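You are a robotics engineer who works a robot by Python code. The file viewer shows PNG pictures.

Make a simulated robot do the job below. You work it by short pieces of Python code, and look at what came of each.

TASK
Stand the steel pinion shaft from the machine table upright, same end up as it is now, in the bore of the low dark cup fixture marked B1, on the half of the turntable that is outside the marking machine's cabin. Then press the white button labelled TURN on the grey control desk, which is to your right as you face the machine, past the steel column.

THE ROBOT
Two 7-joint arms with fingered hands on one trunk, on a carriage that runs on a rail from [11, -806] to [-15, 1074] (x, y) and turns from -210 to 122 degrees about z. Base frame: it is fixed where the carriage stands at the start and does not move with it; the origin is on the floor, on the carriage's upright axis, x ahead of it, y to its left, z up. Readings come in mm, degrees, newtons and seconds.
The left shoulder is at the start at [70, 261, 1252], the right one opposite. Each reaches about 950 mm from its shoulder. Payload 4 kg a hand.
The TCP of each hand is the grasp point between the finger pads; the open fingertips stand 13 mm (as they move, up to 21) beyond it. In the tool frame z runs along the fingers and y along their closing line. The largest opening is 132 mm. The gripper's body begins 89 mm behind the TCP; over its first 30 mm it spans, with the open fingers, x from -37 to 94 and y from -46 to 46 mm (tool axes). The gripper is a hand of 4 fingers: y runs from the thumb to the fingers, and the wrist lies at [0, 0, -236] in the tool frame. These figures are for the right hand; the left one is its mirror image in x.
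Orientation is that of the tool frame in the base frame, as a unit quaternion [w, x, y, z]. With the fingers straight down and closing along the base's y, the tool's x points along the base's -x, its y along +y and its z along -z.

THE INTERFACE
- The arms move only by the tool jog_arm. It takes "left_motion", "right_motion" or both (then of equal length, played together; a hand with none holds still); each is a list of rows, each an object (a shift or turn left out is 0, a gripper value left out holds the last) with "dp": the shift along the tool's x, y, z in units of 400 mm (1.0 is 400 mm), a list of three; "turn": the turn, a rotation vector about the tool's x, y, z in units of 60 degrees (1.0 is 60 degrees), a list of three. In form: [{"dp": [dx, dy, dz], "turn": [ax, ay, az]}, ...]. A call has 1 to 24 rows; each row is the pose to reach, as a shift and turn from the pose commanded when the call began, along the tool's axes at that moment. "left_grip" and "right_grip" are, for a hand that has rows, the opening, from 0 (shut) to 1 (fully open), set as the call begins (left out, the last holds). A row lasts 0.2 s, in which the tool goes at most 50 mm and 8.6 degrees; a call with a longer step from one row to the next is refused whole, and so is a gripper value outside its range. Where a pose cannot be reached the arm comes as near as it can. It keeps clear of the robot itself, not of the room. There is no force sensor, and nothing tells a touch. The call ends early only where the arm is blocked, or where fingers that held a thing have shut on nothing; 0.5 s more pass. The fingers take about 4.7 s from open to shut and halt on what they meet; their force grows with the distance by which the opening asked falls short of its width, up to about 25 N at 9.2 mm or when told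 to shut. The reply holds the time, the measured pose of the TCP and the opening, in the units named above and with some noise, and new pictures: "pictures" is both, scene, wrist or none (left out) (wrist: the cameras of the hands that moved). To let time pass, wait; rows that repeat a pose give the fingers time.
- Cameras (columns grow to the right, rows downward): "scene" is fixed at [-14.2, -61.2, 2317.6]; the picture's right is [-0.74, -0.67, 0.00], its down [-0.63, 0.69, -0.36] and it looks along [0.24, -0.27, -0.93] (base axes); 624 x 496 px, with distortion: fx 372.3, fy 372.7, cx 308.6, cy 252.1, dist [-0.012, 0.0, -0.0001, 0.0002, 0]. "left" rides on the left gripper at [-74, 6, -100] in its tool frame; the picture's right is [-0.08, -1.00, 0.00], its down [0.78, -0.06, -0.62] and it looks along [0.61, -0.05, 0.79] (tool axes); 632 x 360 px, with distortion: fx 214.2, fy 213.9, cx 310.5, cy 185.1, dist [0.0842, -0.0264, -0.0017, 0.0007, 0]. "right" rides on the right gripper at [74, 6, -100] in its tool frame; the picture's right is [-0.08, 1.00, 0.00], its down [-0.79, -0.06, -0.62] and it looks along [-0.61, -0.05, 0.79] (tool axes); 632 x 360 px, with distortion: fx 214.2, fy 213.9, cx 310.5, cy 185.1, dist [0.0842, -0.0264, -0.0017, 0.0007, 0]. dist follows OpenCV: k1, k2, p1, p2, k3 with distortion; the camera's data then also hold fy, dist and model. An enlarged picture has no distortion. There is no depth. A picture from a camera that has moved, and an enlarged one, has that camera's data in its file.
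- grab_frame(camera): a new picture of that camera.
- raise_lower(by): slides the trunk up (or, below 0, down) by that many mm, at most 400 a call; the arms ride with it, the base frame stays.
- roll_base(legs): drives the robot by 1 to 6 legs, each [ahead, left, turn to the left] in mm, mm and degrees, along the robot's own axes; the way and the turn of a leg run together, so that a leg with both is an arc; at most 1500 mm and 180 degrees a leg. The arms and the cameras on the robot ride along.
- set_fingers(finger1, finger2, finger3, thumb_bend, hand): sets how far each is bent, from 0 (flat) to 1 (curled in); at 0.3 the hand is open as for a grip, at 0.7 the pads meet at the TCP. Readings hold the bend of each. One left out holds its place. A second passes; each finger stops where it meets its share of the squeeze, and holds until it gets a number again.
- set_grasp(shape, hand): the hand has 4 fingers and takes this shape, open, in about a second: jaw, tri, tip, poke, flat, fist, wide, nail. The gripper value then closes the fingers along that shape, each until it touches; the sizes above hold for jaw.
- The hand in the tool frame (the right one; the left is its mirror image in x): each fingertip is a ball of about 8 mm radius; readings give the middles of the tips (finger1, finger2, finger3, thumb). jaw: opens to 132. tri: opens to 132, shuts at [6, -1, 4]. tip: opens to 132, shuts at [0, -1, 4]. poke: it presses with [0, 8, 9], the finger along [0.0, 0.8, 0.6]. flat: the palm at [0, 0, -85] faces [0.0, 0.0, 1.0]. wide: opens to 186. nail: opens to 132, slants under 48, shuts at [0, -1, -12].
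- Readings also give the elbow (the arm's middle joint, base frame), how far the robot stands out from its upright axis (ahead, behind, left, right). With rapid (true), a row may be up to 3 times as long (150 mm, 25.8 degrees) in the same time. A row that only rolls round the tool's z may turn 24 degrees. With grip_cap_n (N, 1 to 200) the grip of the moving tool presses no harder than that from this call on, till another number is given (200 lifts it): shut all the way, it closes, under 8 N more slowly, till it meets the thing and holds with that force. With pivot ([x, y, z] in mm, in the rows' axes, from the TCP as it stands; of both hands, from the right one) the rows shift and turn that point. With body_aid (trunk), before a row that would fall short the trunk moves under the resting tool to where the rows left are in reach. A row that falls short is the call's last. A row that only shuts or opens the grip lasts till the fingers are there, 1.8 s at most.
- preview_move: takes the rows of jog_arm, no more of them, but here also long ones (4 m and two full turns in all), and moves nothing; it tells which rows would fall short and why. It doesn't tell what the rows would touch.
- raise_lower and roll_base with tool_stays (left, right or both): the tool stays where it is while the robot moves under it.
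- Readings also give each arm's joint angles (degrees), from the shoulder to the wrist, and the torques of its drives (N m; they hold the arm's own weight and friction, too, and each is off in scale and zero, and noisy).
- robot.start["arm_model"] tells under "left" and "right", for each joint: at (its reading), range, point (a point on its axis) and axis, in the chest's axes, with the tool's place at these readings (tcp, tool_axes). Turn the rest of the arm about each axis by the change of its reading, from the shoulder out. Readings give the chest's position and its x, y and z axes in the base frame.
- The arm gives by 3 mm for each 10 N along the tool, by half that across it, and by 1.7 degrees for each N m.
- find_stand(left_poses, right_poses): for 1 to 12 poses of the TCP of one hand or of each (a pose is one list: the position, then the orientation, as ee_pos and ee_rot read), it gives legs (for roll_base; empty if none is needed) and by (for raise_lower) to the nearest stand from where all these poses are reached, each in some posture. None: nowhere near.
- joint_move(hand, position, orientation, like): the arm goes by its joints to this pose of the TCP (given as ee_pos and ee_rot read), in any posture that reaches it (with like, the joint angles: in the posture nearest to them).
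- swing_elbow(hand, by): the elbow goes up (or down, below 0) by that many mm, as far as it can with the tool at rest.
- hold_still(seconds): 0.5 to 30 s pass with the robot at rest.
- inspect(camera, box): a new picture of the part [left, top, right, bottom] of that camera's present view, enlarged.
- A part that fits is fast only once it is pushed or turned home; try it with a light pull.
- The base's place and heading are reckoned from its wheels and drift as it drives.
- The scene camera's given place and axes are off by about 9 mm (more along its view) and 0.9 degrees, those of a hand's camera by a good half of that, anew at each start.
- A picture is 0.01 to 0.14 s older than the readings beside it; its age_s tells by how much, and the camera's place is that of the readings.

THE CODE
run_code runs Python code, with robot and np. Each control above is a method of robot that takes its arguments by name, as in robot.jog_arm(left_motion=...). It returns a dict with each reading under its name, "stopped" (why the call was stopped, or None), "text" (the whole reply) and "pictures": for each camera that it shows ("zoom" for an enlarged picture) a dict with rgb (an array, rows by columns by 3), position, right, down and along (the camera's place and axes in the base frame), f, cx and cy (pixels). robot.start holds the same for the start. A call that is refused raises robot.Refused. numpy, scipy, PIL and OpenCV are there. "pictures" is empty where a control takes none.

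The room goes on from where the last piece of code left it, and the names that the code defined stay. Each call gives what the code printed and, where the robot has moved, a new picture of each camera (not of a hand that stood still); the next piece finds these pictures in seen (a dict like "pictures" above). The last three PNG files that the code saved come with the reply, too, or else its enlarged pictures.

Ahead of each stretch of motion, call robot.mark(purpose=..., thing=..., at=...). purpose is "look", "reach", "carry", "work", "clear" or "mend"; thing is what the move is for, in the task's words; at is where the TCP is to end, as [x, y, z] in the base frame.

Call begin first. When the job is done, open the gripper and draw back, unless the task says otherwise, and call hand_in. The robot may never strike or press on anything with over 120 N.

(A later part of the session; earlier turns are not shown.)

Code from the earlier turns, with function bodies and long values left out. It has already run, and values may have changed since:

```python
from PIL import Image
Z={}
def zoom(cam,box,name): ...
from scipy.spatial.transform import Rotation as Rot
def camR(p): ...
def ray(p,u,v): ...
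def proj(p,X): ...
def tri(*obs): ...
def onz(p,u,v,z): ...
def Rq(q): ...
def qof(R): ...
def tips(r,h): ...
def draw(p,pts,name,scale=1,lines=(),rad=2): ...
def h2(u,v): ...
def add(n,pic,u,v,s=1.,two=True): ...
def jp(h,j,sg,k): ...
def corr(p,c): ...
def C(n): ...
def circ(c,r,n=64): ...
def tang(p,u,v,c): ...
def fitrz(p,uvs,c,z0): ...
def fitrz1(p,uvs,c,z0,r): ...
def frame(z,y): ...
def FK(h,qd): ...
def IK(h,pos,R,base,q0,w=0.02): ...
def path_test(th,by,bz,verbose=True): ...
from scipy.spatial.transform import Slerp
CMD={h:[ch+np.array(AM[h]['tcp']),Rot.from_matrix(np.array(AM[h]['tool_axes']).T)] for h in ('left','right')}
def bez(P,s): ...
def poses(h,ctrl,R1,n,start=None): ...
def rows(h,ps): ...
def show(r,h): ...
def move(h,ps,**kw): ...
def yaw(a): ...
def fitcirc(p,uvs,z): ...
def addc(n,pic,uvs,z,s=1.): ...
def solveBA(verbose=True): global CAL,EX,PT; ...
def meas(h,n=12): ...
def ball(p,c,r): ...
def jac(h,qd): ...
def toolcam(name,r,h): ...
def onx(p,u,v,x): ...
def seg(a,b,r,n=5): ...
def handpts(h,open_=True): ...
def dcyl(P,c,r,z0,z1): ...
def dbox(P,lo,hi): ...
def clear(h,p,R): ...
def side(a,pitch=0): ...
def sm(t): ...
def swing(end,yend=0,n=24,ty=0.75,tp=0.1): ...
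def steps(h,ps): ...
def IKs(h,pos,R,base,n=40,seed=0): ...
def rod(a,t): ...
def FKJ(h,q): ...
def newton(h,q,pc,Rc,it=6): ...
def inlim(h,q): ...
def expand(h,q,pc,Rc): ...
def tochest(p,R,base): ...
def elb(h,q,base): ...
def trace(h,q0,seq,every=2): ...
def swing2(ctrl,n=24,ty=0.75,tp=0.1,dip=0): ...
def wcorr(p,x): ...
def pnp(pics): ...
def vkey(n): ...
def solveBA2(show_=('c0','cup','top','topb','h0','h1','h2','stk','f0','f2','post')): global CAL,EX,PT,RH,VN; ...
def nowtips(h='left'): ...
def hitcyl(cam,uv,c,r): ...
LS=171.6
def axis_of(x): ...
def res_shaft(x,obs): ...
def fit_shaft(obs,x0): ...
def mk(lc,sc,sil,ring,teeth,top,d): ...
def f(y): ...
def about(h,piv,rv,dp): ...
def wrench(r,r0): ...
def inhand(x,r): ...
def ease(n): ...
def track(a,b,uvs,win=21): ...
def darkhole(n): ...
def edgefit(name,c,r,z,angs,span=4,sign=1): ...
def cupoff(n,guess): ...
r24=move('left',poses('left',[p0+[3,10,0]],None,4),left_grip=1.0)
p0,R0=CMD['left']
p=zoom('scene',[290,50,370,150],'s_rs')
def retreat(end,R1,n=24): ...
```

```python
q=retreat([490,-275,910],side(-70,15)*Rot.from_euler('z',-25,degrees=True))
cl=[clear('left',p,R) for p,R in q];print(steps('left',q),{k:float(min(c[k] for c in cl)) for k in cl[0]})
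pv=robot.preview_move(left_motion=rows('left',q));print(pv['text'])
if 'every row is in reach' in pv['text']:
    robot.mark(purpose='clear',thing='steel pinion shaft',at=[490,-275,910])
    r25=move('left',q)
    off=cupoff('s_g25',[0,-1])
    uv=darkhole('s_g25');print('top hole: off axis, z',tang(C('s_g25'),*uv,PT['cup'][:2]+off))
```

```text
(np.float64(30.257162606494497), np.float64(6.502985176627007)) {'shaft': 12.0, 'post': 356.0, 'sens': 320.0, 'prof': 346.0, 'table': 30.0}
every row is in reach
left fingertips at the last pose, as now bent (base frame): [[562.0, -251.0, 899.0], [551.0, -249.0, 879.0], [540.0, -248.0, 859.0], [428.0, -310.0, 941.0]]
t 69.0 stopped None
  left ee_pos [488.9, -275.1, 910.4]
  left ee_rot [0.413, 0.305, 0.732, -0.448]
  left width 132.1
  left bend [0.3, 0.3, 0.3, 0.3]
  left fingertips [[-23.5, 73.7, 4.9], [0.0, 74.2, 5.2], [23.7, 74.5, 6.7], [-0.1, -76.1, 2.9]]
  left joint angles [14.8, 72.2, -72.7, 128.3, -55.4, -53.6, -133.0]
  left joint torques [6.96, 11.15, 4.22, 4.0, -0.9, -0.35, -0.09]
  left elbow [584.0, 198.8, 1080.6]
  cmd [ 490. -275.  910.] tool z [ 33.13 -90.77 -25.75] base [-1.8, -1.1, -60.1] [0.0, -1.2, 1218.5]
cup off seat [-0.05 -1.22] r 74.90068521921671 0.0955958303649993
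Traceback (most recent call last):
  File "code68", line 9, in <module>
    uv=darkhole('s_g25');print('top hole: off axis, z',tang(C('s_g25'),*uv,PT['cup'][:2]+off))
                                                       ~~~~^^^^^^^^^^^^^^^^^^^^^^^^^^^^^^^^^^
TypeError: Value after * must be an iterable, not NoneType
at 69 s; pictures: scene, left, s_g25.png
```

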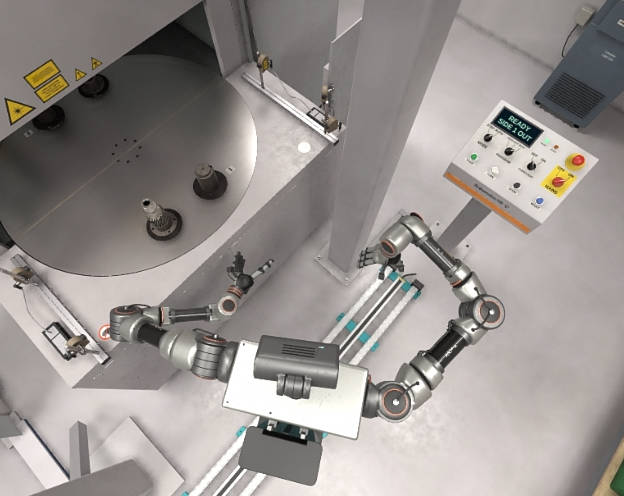

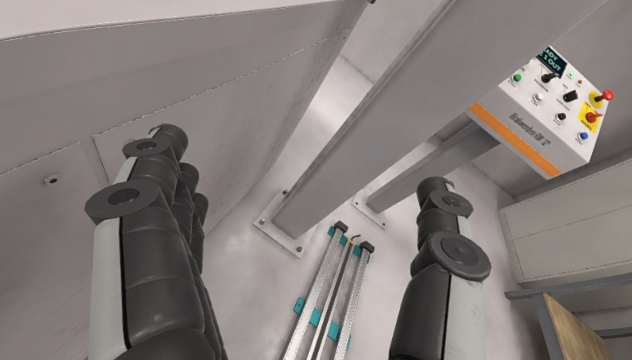

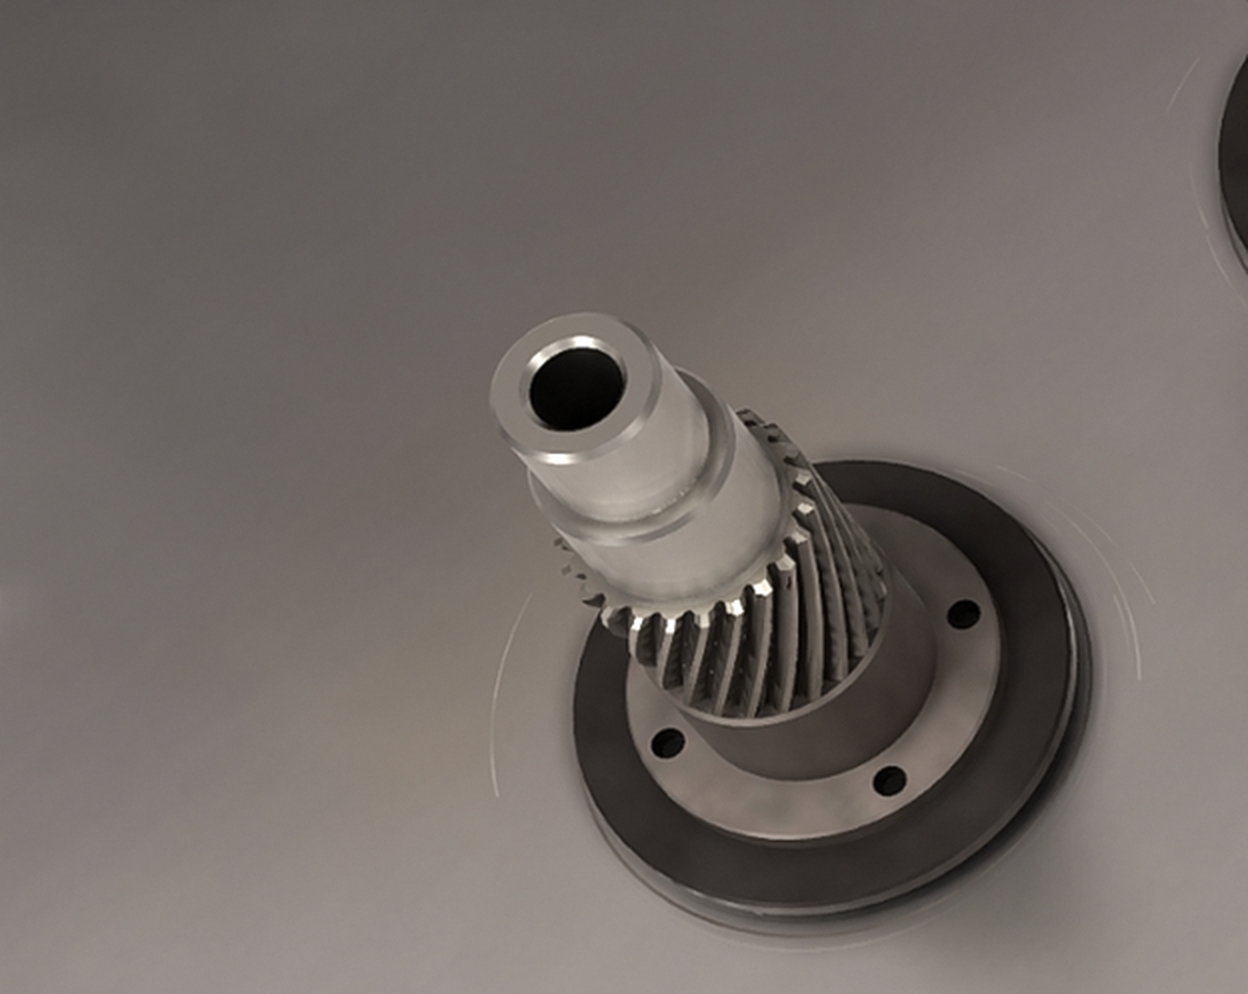

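```python
print('top centre: off axis, z',tang(C('s_g25'),*h2(573,384),PT['cup'][:2]+off),'expected',963-34.5+LS)
print([onz(C('s_g25'),*h2(*a),922.1)-PT[k] for a,k in[((963,613),'h0'),((889,780),'h1'),((667,742),'h2')]])
p=zoom('left',[500,45,625,155],'l_desk25'); draw(p,[],'l_desk25',2)
p=zoom('scene',[455,105,585,215],'s_desk25'); draw(p,[],'s_desk25',2)
```

```text
top centre: off axis, z (0.8, 1099.9) expected 1100.1
[array([ 3.13, -3.23, -0.05]), array([-0.66, -4.97, -0.04]), array([-2.87, -0.64, -0.04])]
l_desk25 (357, 632, 3) {'position': array([ 496.3, -187.3,  997.5]), 'right': array([-0.78, -0.41,  0.47]), 'down': array([-0.62,  0.6 , -0.51]), 'along': array([-0.07, -0.69, -0.72]), 'f': 734.7, 'cx': -453.8, 'cy': 452.0, 'age_s': 0.023}
s_desk25 (497, 624, 3) {'position': array([ -14.2,  -61.2, 2317.6]), 'right': array([-0.74, -0.67,  0.  ]), 'down': array([-0.63,  0.69, -0.36]), 'along': array([ 0.24, -0.27, -0.93]), 'f': 1665.2, 'cx': -639.4, 'cy': 662.6, 'age_s': 0.045}
at 69 s; pictures: l_desk25.png, s_desk25.png
```

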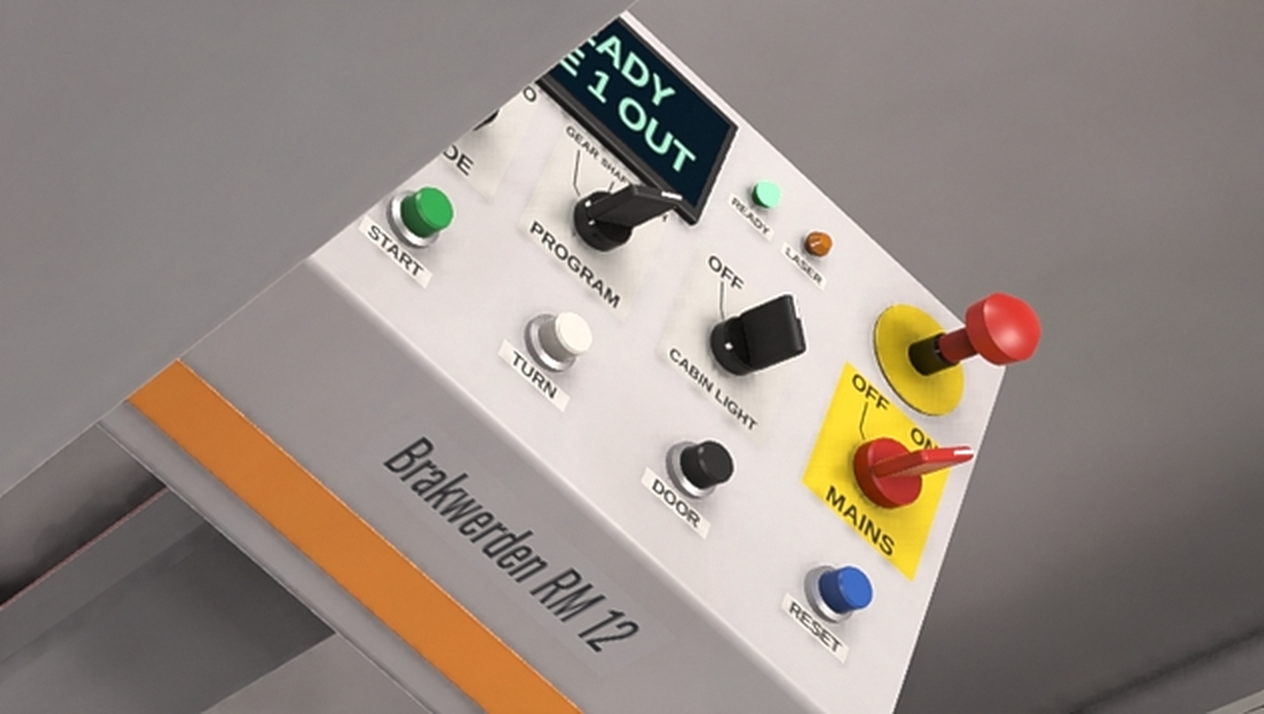

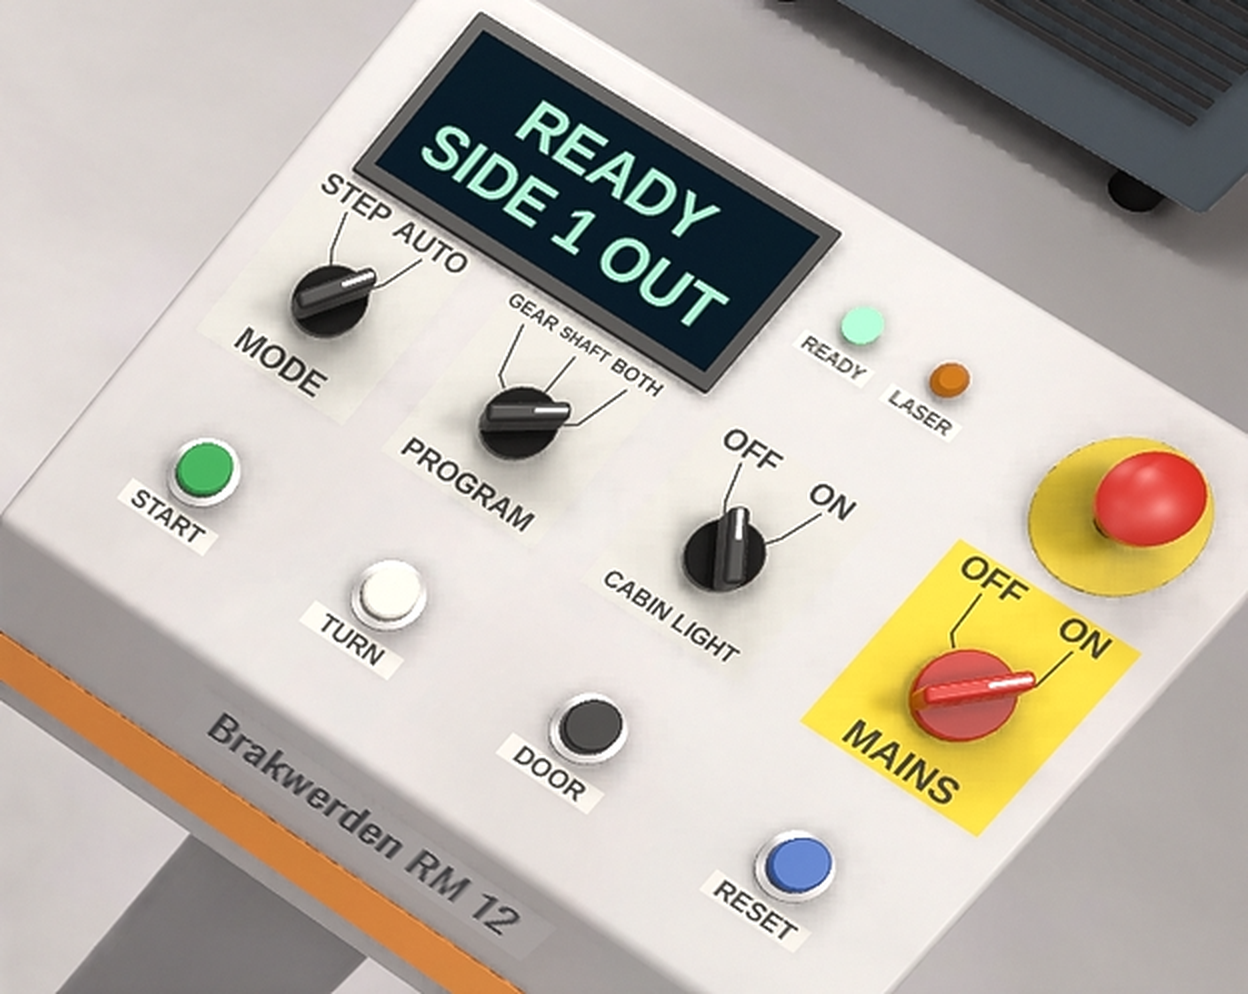

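```python
sd_,ld_=C('s_desk25'),C('l_desk25')
def t2(a,b,c=None):
    return tri(*([(sd_,*h2(*a)),(ld_,*h2(*b))]+([(C('r_desk2'),*h2(*c))] if c else [])))
BT=t2((391,590),(573,333),(374,333));print('TURN',BT)
print('START',t2((205,467),(435,208),(767,411)),'DOOR',t2((593,723),(716,462)),'RESET',t2((801,863),(855,587)))
Pp=[t2(a,b) for a,b in[((959,539),(846,362)),((801,720),(803,483)),((978,836),(913,581)),((299,622),(498,353)),((385,680),(557,411)),((117,497),(358,232)),((499,377),(579,195)),((741,463),(722,281))]]
for a in Pp:print(a)
A=np.array([a[0] for a in Pp]);N=np.linalg.svd(A-A.mean(0))[2][-1];N*=np.sign(N[2]);print('normal',N,np.degrees(np.arccos(N[2])),'button height',(BT[0]-A.mean(0))@N)
print('program knob top',t2((553,411),(671,196)),'light knob',t2((739,524),(799,312)),'mode',onz(sd_,*h2(358,278),1035))
robot.mark(purpose='reach',thing='white TURN button',at=BT[0].round().tolist())
r26=robot.set_grasp(shape='poke',hand='right');show(r26,'right')
p=zoom('scene',[345,225,425,290],'s_poke'); draw(p,[],'s_poke',2)
```

```text
TURN (array([    9.02, -1249.64,   963.52]), [1.9, 0.8, 1.1])
START (array([  113.19, -1248.47,   963.11]), [2.2, 0.7, 1.5]) DOOR (array([ -100.24, -1250.86,   964.48]), [1.5, 1.5]) RESET (array([ -209.79, -1251.81,   964.92]), [0.8, 0.8])
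(array([ -167.44, -1394.4 ,  1027.26]), [1.2, 1.2])
(array([ -169.19, -1304.36,   980.16]), [1.4, 1.4])
(array([ -259.51, -1305.69,   980.8 ]), [0.5, 0.5])
(array([   33.6 , -1226.27,   938.85]), [0.3, 0.3])
(array([  -14.71, -1228.24,   937.41]), [0.2, 0.2])
(array([  137.84, -1226.02,   937.58]), [2.0, 2.0])
(array([   34.21, -1348.63,  1004.17]), [3.7, 3.7])
(array([  -72.54, -1373.83,  1016.72]), [0.7, 0.7])
normal [-0.    0.47  0.88] 28.206560456875216 button height 11.578575566560666
program knob top (array([    7.34, -1329.64,  1026.46]), [0.6, 0.6]) light knob (array([  -90.18, -1330.89,  1028.14]), [2.6, 2.6]) mode [  115.37 -1323.95  1035.  ]
t 70.6 stopped None
  right ee_pos [90.9, -544.1, 1058.6]
  right ee_rot [0.002, 0.503, 0.864, 0.0]
  right width 0.0
  right bend [0.81, 0.77, 0.81, 0.87]
  right fingertips [[22.8, 9.6, -31.5], [0.2, 13.2, -27.5], [-23.6, 8.7, -30.6], [0.6, 1.8, 3.4]]
  right joint angles [92.0, 41.3, -80.6, 98.1, -86.9, 100.3, 147.4]
  right joint torques [20.39, -0.65, 9.13, -0.26, 0.82, -0.08, 0.06]
  right elbow [-236.3, -561.5, 1232.7]
  cmd [ 518.  -191.6 1234.3] tool z [   0.35   -0.2  -100.  ] base [-1.8, -1.1, -60.1] [0.0, -1.1, 1218.2]
s_poke (497, 624, 3) {'position': array([ -14.2,  -61.2, 2317.6]), 'right': array([-0.74, -0.67,  0.  ]), 'down': array([-0.63,  0.69, -0.36]), 'along': array([ 0.24, -0.27, -0.93]), 'f': 2842.7, 'cx': -271.9, 'cy': 206.8, 'age_s': 0.047}
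at 71 s; pictures: scene, right, s_poke.png
```

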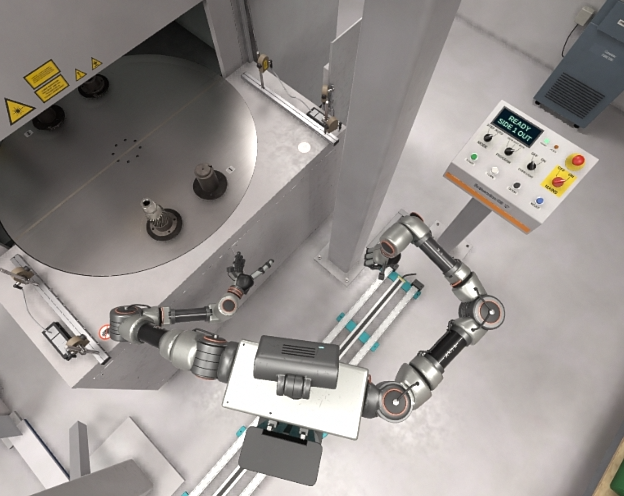

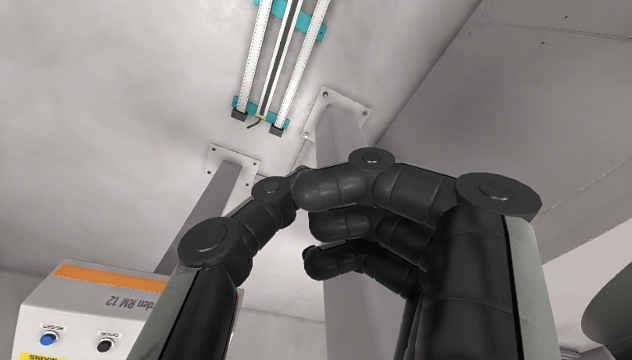

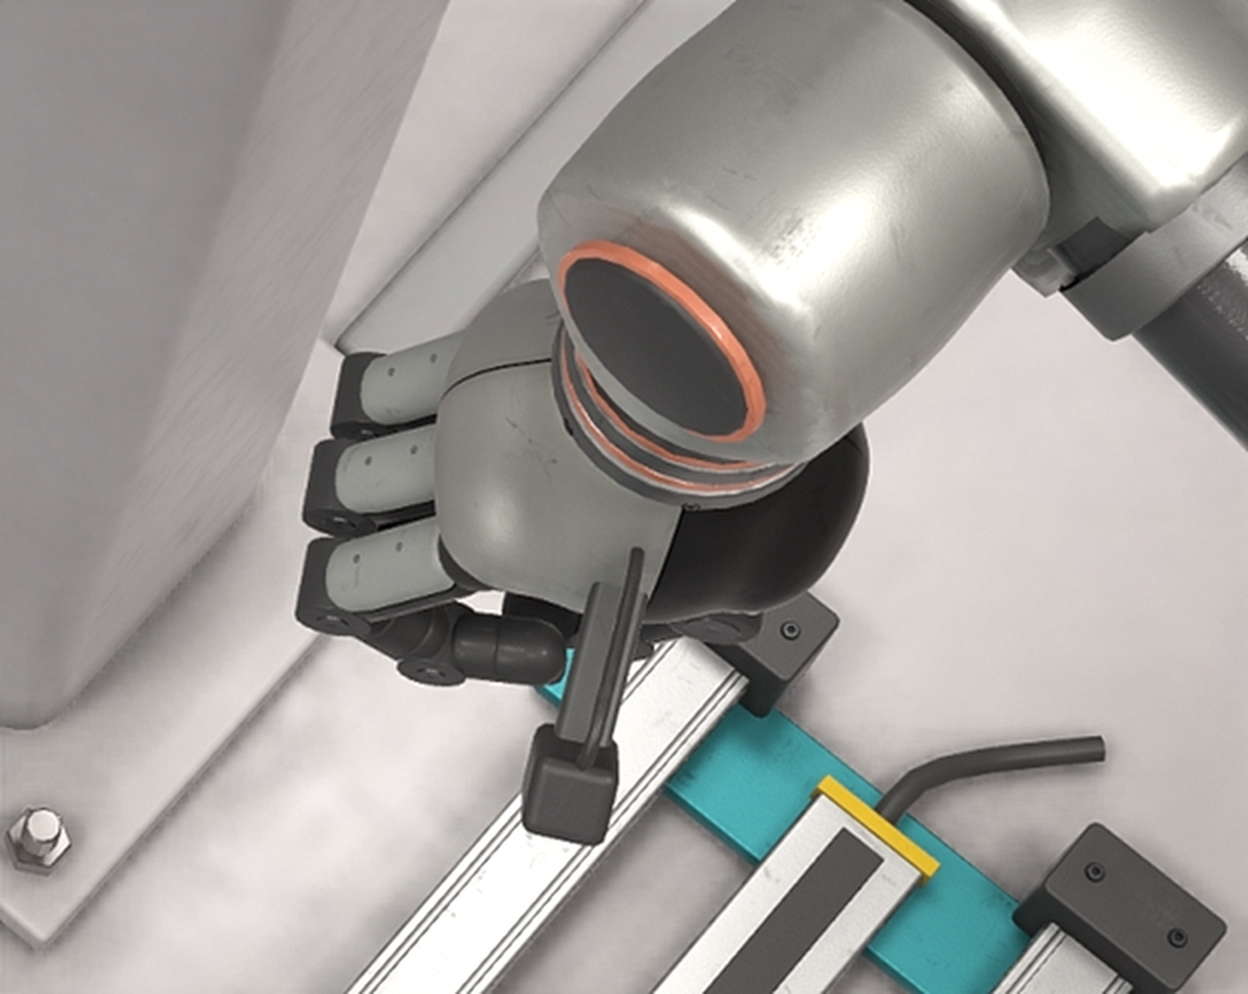

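```python
robot.mark(purpose='reach',thing='white TURN button',at=BT[0].round().tolist())
r27=robot.roll_base(legs=[[288.4,-160.5,0]]);print(r27['text'])
p=zoom('right',[20,130,300,330],'r_desk27'); draw(C('r_desk27'),[BT[0]],'r_desk27',2)
p=zoom('left',[450,20,632,200],'l_desk27'); draw(C('l_desk27'),[BT[0]],'l_desk27',2)
```

```text
time: 73.1
left_ee_pos: [492.0, -607.0, 910.2]
left_ee_rot: [0.411, 0.305, 0.731, -0.451]
left_width: 132.1
left_shape: jaw
left_bend: [0.3, 0.3, 0.3, 0.3]
left_fingertips: [[-23.5, 73.7, 4.9], [0.0, 74.2, 5.2], [23.7, 74.5, 6.7], [-0.1, -76.1, 2.9]]
left_joint angles: [14.7, 72.2, -72.6, 128.2, -55.6, -53.5, -132.5]
left_joint torques: [7.53, 11.11, 4.26, 4.11, -0.85, -0.45, -0.16]
left_elbow: [586.6, -130.5, 1083.1]
right_ee_pos: [93.8, -875.8, 1058.0]
right_ee_rot: [0.0, 0.503, 0.864, 0.001]
right_width: 0.0
right_shape: poke
right_bend: [0.81, 0.8, 0.81, 0.34]
right_fingertips: [[22.1, 11.7, -33.2], [-0.2, 10.0, -32.6], [-23.4, 11.2, -32.9], [-0.3, 0.2, 3.5]]
right_joint angles: [92.1, 41.2, -80.6, 98.1, -86.9, 100.3, 147.4]
right_joint torques: [20.59, -0.44, 9.46, -0.65, 0.91, -0.02, 0.03]
right_elbow: [-234.7, -889.5, 1233.0]
trunk travel left (down, up): [-696.0, 244.0]
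robot x, y, heading: [3.8, -331.7, -60.5]
stands out: [659.0, 1473.0, 885.0, 559.0]
chest position: [3.7, -331.7, 1217.8]
chest axes: [[0.4944, -0.8693, -0.001], [0.8693, 0.4944, 0.0005], [0.0001, -0.0011, 1.0]]
r_desk27 (357, 632, 3) {'position': array([  61.9, -809.4, 1158.3]), 'right': array([ 0.91,  0.42, -0.  ]), 'down': array([ 0.33, -0.71,  0.62]), 'along': array([ 0.26, -0.56, -0.79]), 'f': 390.7, 'cx': 576.0, 'cy': 99.9, 'age_s': 0.039}
l_desk27 (357, 632, 3) {'position': array([ 499.3, -518.7,  995.8]), 'right': array([-0.78, -0.41,  0.48]), 'down': array([-0.62,  0.6 , -0.5 ]), 'along': array([-0.08, -0.69, -0.72]), 'f': 445.2, 'cx': -26.0, 'cy': 326.8, 'age_s': 0.042}
at 73 s; pictures: scene, right, left, r_desk27.png, l_desk27.png
```

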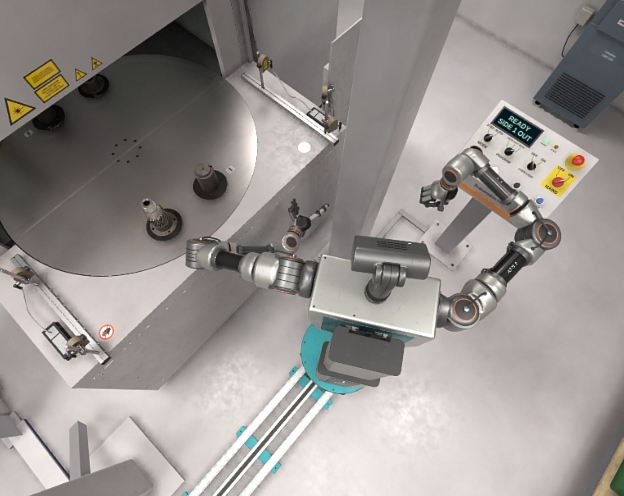

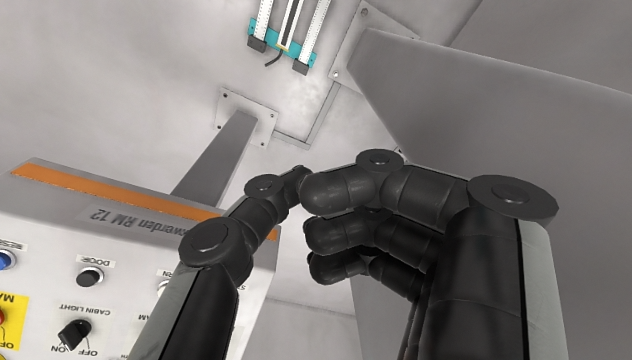

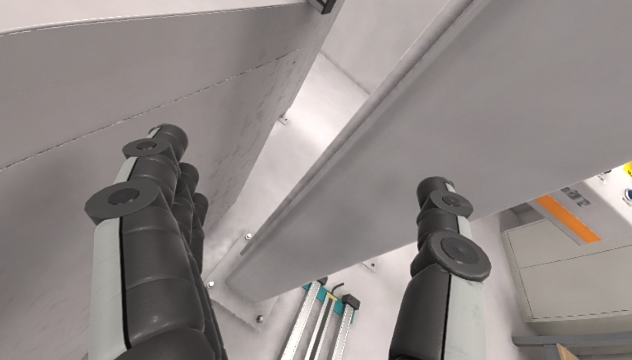

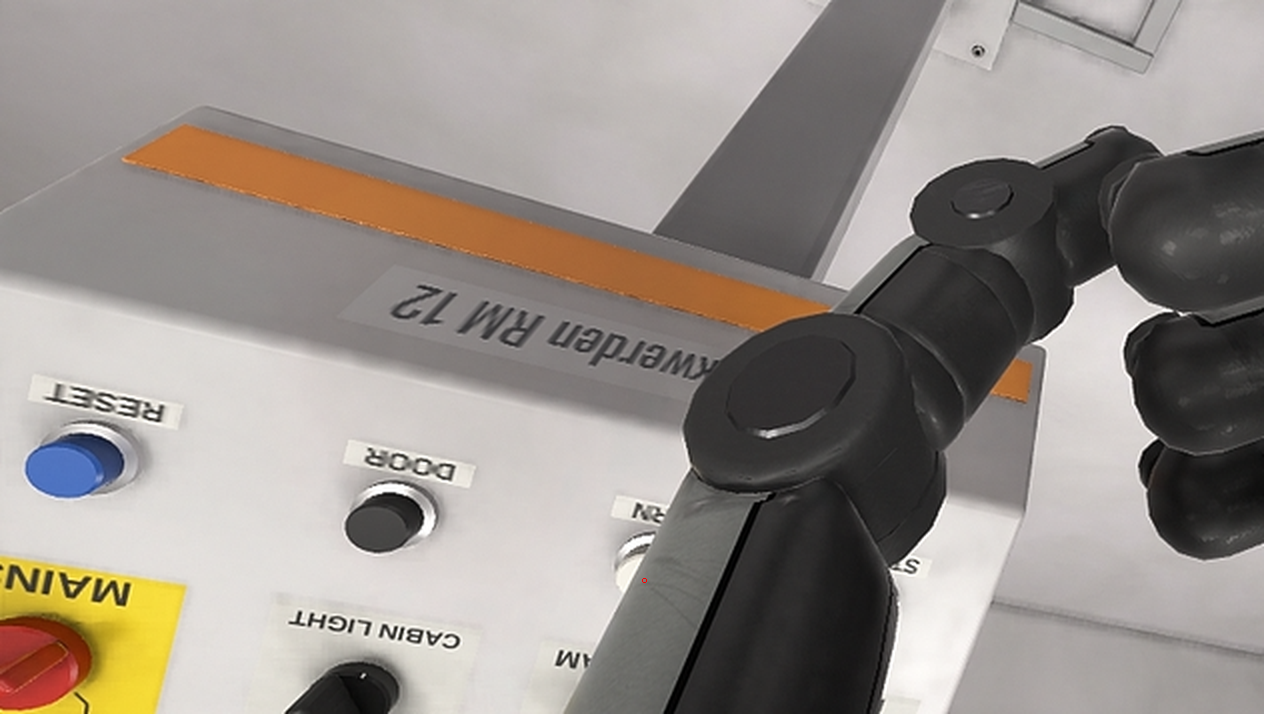

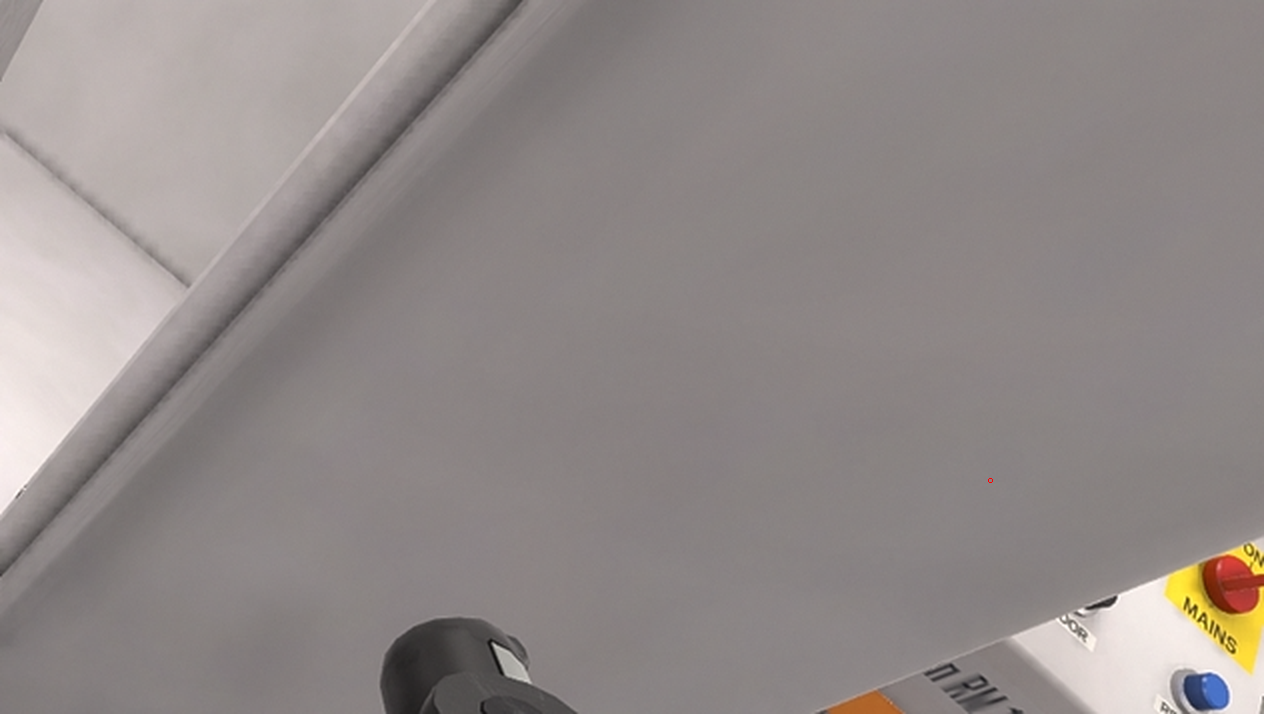

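```python
CMD['left']=[np.array(r27['left_ee_pos']),Rq(r27['left_ee_rot'])]
CMD['right']=[np.array(r27['right_ee_pos']),Rq(r27['right_ee_rot'])]
Rp=frame([0.08,-np.cos(np.radians(55)),-np.sin(np.radians(55))],[1,0.2,0]);TIP=np.array([0,0.4,3.5])
pre=BT[0]+N*(9.5+35)-Rp.apply(TIP);print(pre)
q=poses('right',[[30,-1120,1075],pre+N*50,pre],Rp,16);print(steps('right',q))
pv=robot.preview_move(right_motion=rows('right',q+[(pre-N*48,Rp)]));print(pv['text'])
if 'every row is in reach' in pv['text']:
    robot.mark(purpose='reach',thing='white TURN button',at=pre.round().tolist())
    r28=move('right',q)
    p=zoom('right',[200,60,420,200],'r_b28'); draw(C('r_b28'),[BT[0],tips(r28,'right')[3]],'r_b28',2)
    p=zoom('scene',[455,135,535,200],'s_b28'); draw(C('s_b28'),[BT[0],tips(r28,'right')[3]],'s_b28',2)
```

```text
[    8.34 -1226.68  1005.6 ]
(np.float64(34.04167040644531), np.float64(3.6010352678342783))
every row is in reach
right fingertips at the last pose, as now bent (base frame): [[12.0, -1210.0, 979.0], [16.0, -1228.0, 992.0], [20.0, -1247.0, 1005.0], [8.0, -1251.0, 962.0]]
t 76.8 stopped None
  right ee_pos [7.8, -1226.3, 1007.4]
  right ee_rot [0.224, 0.608, 0.733, -0.205]
  right width 0.0
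  right bend [0.81, 0.8, 0.81, 0.34]
  right fingertips [[22.1, 11.7, -33.2], [-0.2, 10.0, -32.6], [-23.4, 11.2, -32.9], [-0.3, 0.2, 3.5]]
  right joint angles [86.8, 47.6, -82.4, 65.2, -117.5, 66.8, 130.4]
  right joint torques [22.77, -0.14, 9.14, 0.59, 0.39, -0.52, 0.02]
  right elbow [-274.3, -884.8, 1206.6]
  cmd [    8.34 -1226.68  1005.6 ] tool z [  7.92 -57.34 -81.54] base [3.8, -331.9, -60.5] [4.6, -330.1, 1217.4]
r_b28 (357, 632, 3) {'position': array([   -8. , -1108.8,  1045.3]), 'right': array([0.99, 0.11, 0.02]), 'down': array([ 0.01, -0.29,  0.96]), 'along': array([ 0.11, -0.95, -0.29]), 'f': 559.3, 'cx': 317.5, 'cy': 318.4, 'age_s': 0.031}
s_b28 (497, 624, 3) {'position': array([ -14.2,  -61.2, 2317.6]), 'right': array([-0.74, -0.67,  0.  ]), 'down': array([-0.63,  0.69, -0.36]), 'along': array([ 0.24, -0.27, -0.93]), 'f': 2824.9, 'cx': -1107.9, 'cy': 892.3, 'age_s': 0.021}
at 77 s; pictures: scene, right, r_b28.png, s_b28.png
```

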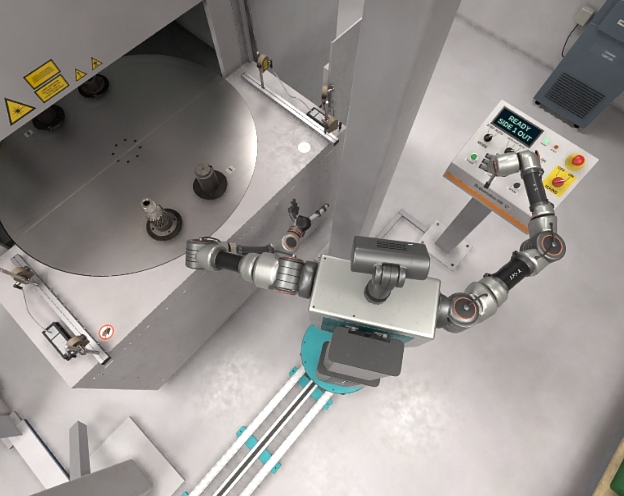

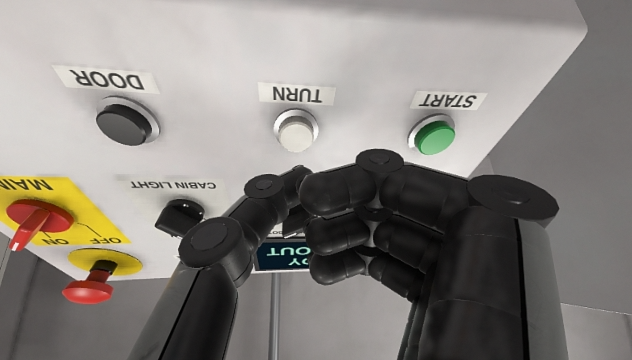

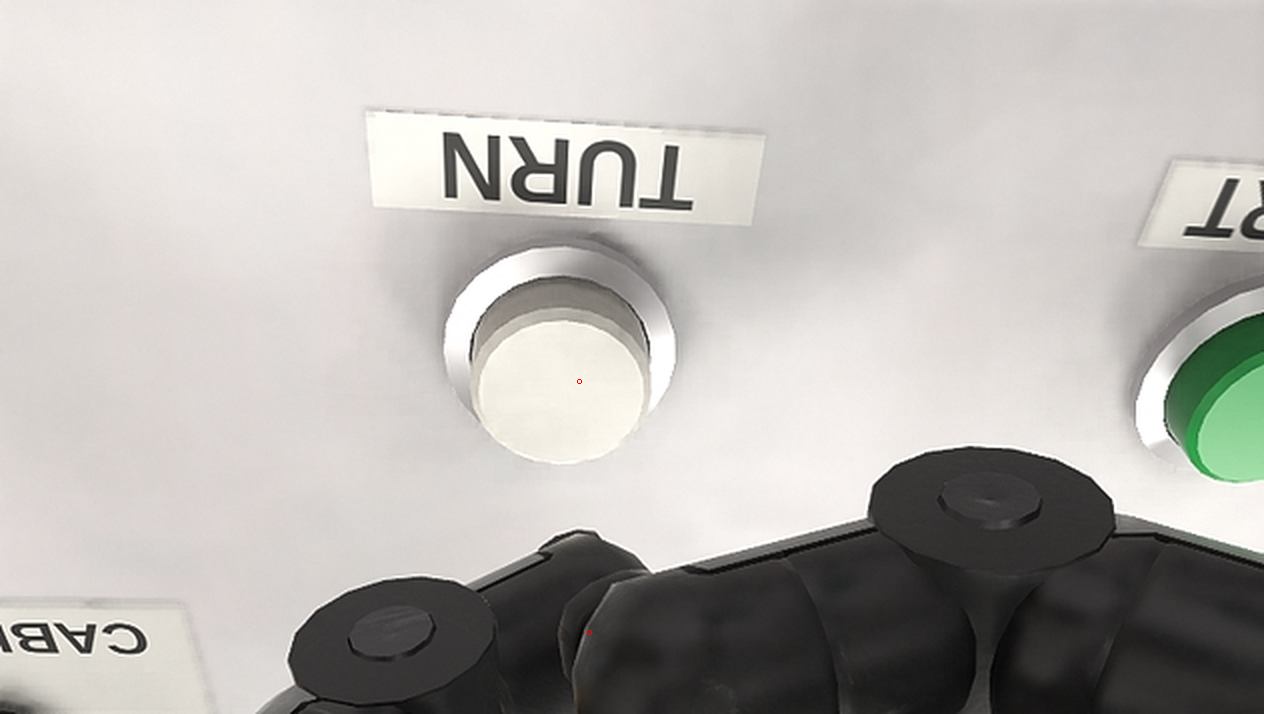

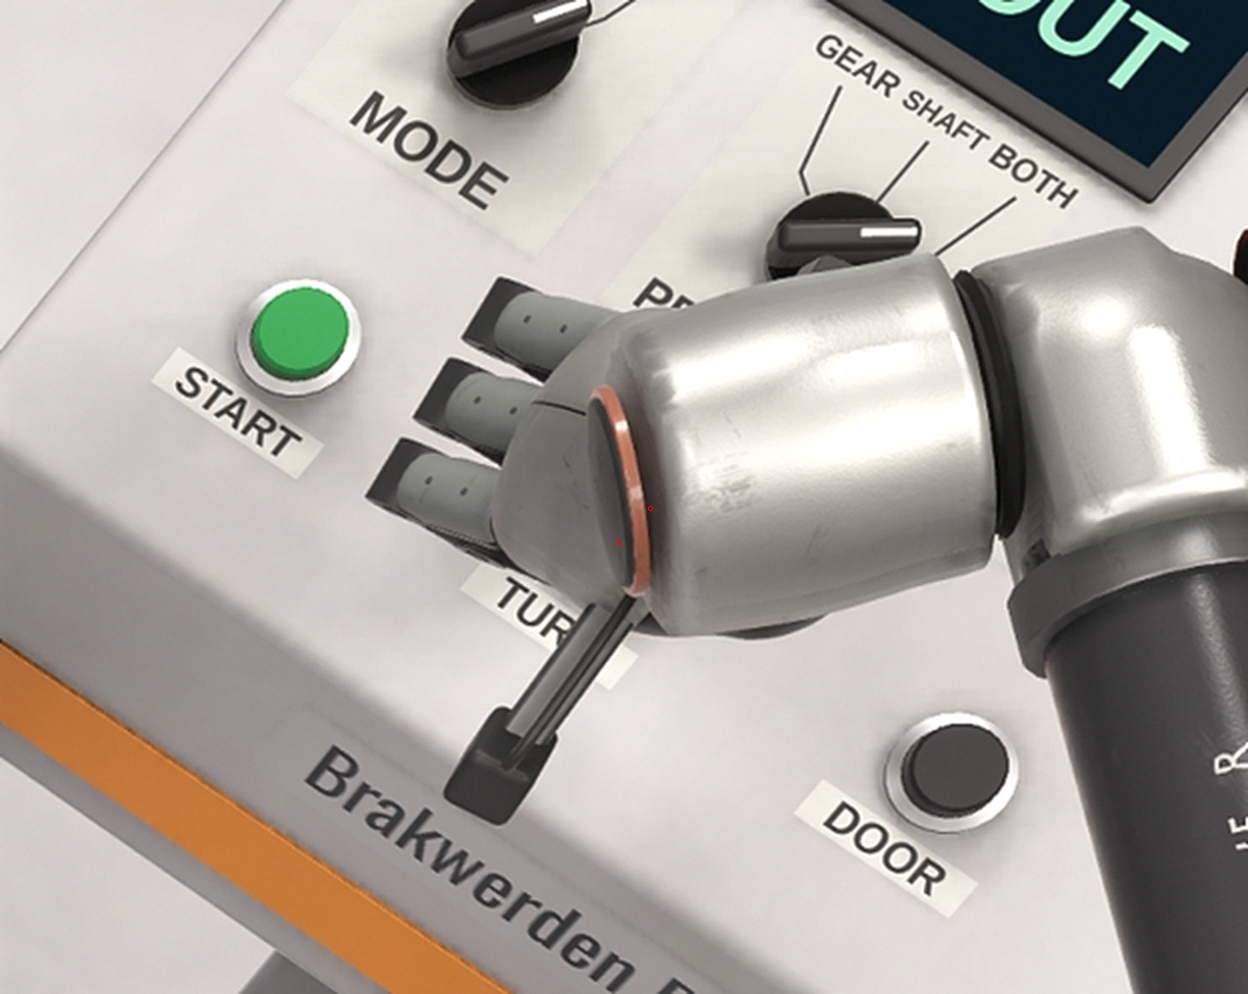

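```python
Z['r_28']=seen['right'];rc=C('r_28')
def onpl(cam,uv,dz=0):
    o,d=ray(cam,*uv);return o+d*((BT[0]+N*dz-o)@N)/(d@N)
sp={dz:np.linalg.norm(onpl(rc,(122,130),dz)-onpl(rc,(437,139),dz)) for dz in(-4,0,4)};print(sp)
dz=float(np.clip(np.interp(213.4,[sp[4],sp[0],sp[-4]],[4,0,-4]),-2,2))
B2=onpl(C('r_b28'),h2(561,392),dz*.5);print(dz,B2)
hit=B2+N*9.5-Rp.apply(TIP);end=hit-N*7
robot.mark(purpose='work',thing='white TURN button',at=end.round().tolist())
q=poses('right',[hit+N*20,hit+N*5,end],None,7)
r29=move('right',q,pictures='both')
Image.fromarray(r29['pictures']['scene']['rgb']).crop((440,90,610,240)).resize((680,600),Image.LANCZOS).save('disp29.png')
Image.fromarray(r29['pictures']['right']['rgb']).crop((200,100,420,240)).resize((880,560),Image.LANCZOS).save('press29.png')
```

```text
{-4: np.float64(213.80359743173406), 0: np.float64(207.35018405814245), 4: np.float64(200.8967706845509)}
-2.0 [    6.77 -1252.14   963.72]
t 78.7 stopped None
  right ee_pos [3.1, -1247.7, 973.7]
  right ee_rot [0.224, 0.609, 0.733, -0.205]
  right width 0.0
  right bend [0.81, 0.8, 0.81, 0.34]
  right fingertips [[22.1, 11.7, -33.2], [-0.2, 10.0, -32.6], [-23.4, 11.2, -32.9], [0.3, 0.9, 3.8]]
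  right joint angles [83.4, 45.1, -81.9, 57.8, -117.3, 61.8, 126.8]
  right joint torques [21.45, 0.57, 7.19, 0.61, 0.38, -0.65, 0.07]
  right elbow [-257.5, -885.6, 1188.9]
  cmd [    6.1  -1249.03   968.8 ] tool z [  7.87 -57.31 -81.57] base [3.8, -331.9, -60.5] [4.0, -328.5, 1217.0]
at 79 s; pictures: scene, right, disp29.png, press29.png
```

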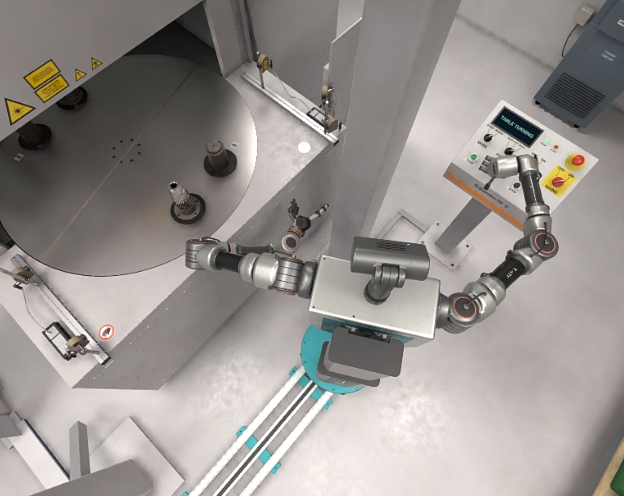

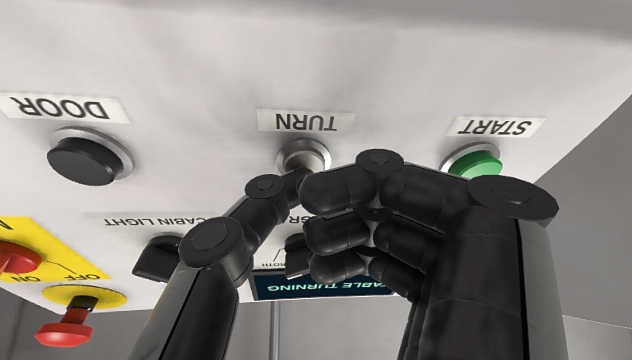

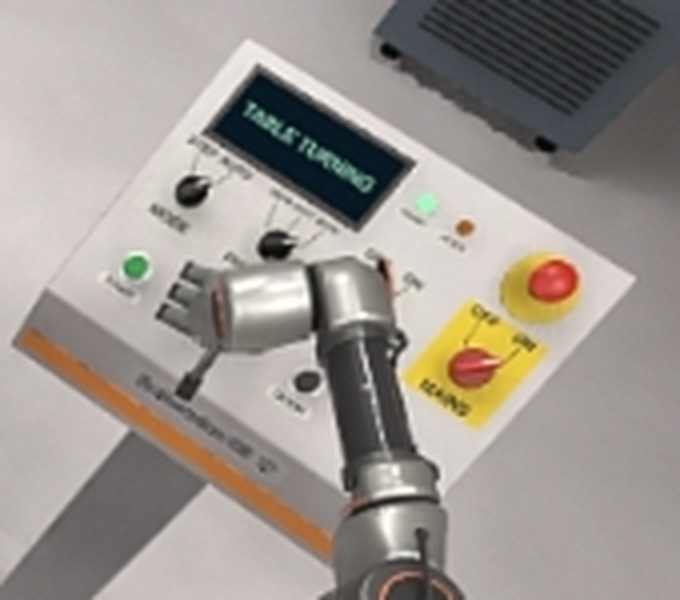

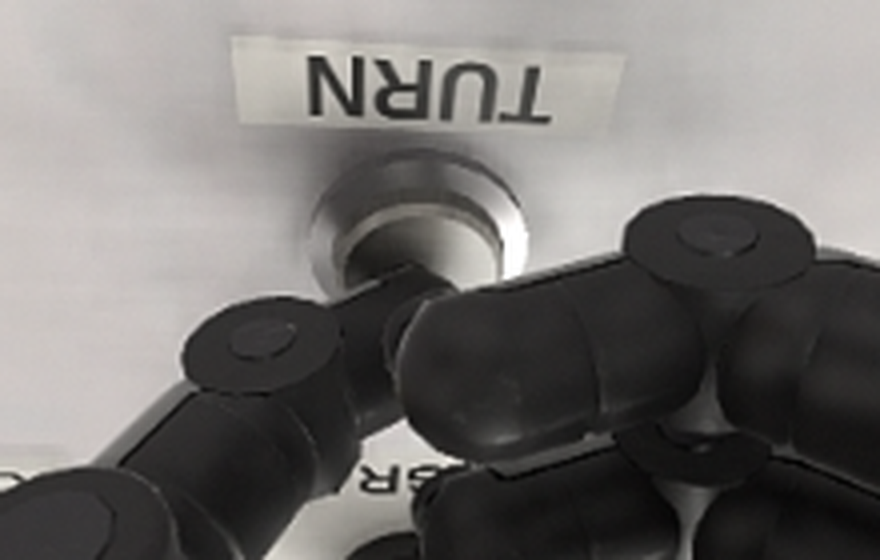

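```python
back=end+N*90+np.array([0,100,30])
robot.mark(purpose='clear',thing='white TURN button',at=back.round().tolist())
r30=move('right',poses('right',[end+N*90,back],None,8))
```

```text
t 82.0 stopped None
  right ee_pos [6.9, -1106.4, 1079.9]
  right ee_rot [0.225, 0.609, 0.733, -0.206]
  right width 0.0
  right bend [0.81, 0.8, 0.81, 0.34]
  right fingertips [[22.1, 11.7, -33.2], [-0.2, 10.0, -32.6], [-23.4, 11.2, -32.9], [0.1, -0.2, 4.2]]
  right joint angles [93.9, 56.3, -82.0, 93.7, -117.3, 82.4, 145.8]
  right joint torques [19.05, -1.59, 9.51, -0.73, 0.3, -0.28, 0.04]
  right elbow [-328.7, -869.1, 1238.8]
  cmd [    6.07 -1106.49  1078.11] tool z [  7.88 -57.53 -81.41] base [3.8, -331.9, -60.5] [3.6, -330.2, 1219.3]
at 82 s; pictures: scene, right
```

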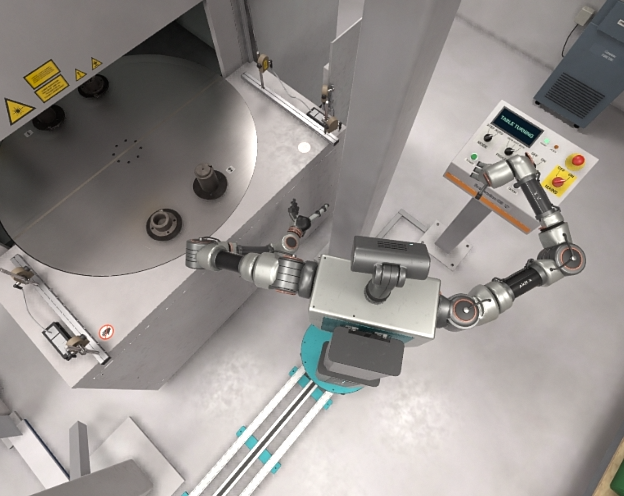

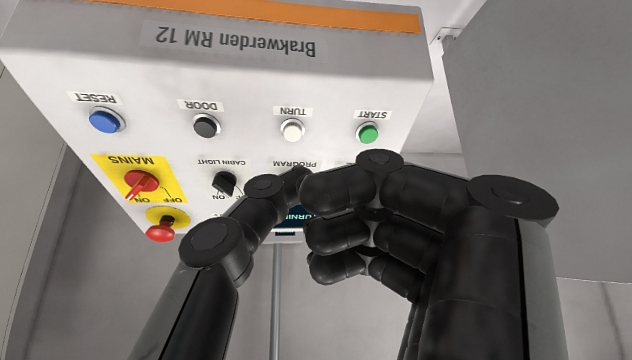

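```python
r31=robot.set_grasp(shape='jaw',hand='right');print(r31['right_width'],r31['left_width'],r31['stopped'])
p=zoom('scene',[455,105,585,215],'s_end_desk'); draw(p,[],'s_end_desk',1)
p=zoom('scene',[62,58,122,106],'s_end_b1'); Image.fromarray((255*(p['rgb']/255.)**.5).astype(np.uint8)).resize((1248,994)).save('s_end_b1.png')
p=zoom('scene',[0,30,312,278],'s_end'); draw(p,[],'s_end',2)
```

```text
128.7 132.1 None
s_end_desk (497, 624, 3) {'position': array([ -14.2,  -61.2, 2317.6]), 'right': array([-0.74, -0.67,  0.  ]), 'down': array([-0.63,  0.69, -0.36]), 'along': array([ 0.24, -0.27, -0.93]), 'f': 1665.2, 'cx': -639.4, 'cy': 662.6, 'age_s': 0.036}
s_end_b1 (497, 624, 3) {'position': array([ -14.2,  -61.2, 2317.6]), 'right': array([-0.74, -0.67,  0.  ]), 'down': array([-0.63,  0.69, -0.36]), 'along': array([ 0.24, -0.27, -0.93]), 'f': 3783.9, 'cx': 2529.7, 'cy': 1987.3, 'age_s': 0.036}
s_end (497, 624, 3) {'position': array([ -14.2,  -61.2, 2317.6]), 'right': array([-0.74, -0.67,  0.  ]), 'down': array([-0.63,  0.69, -0.36]), 'along': array([ 0.24, -0.27, -0.93]), 'f': 735.0, 'cx': 617.2, 'cy': 444.3, 'age_s': 0.036}
at 83 s; pictures: scene, right, s_end_desk.png, s_end_b1.png, s_end.png
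```

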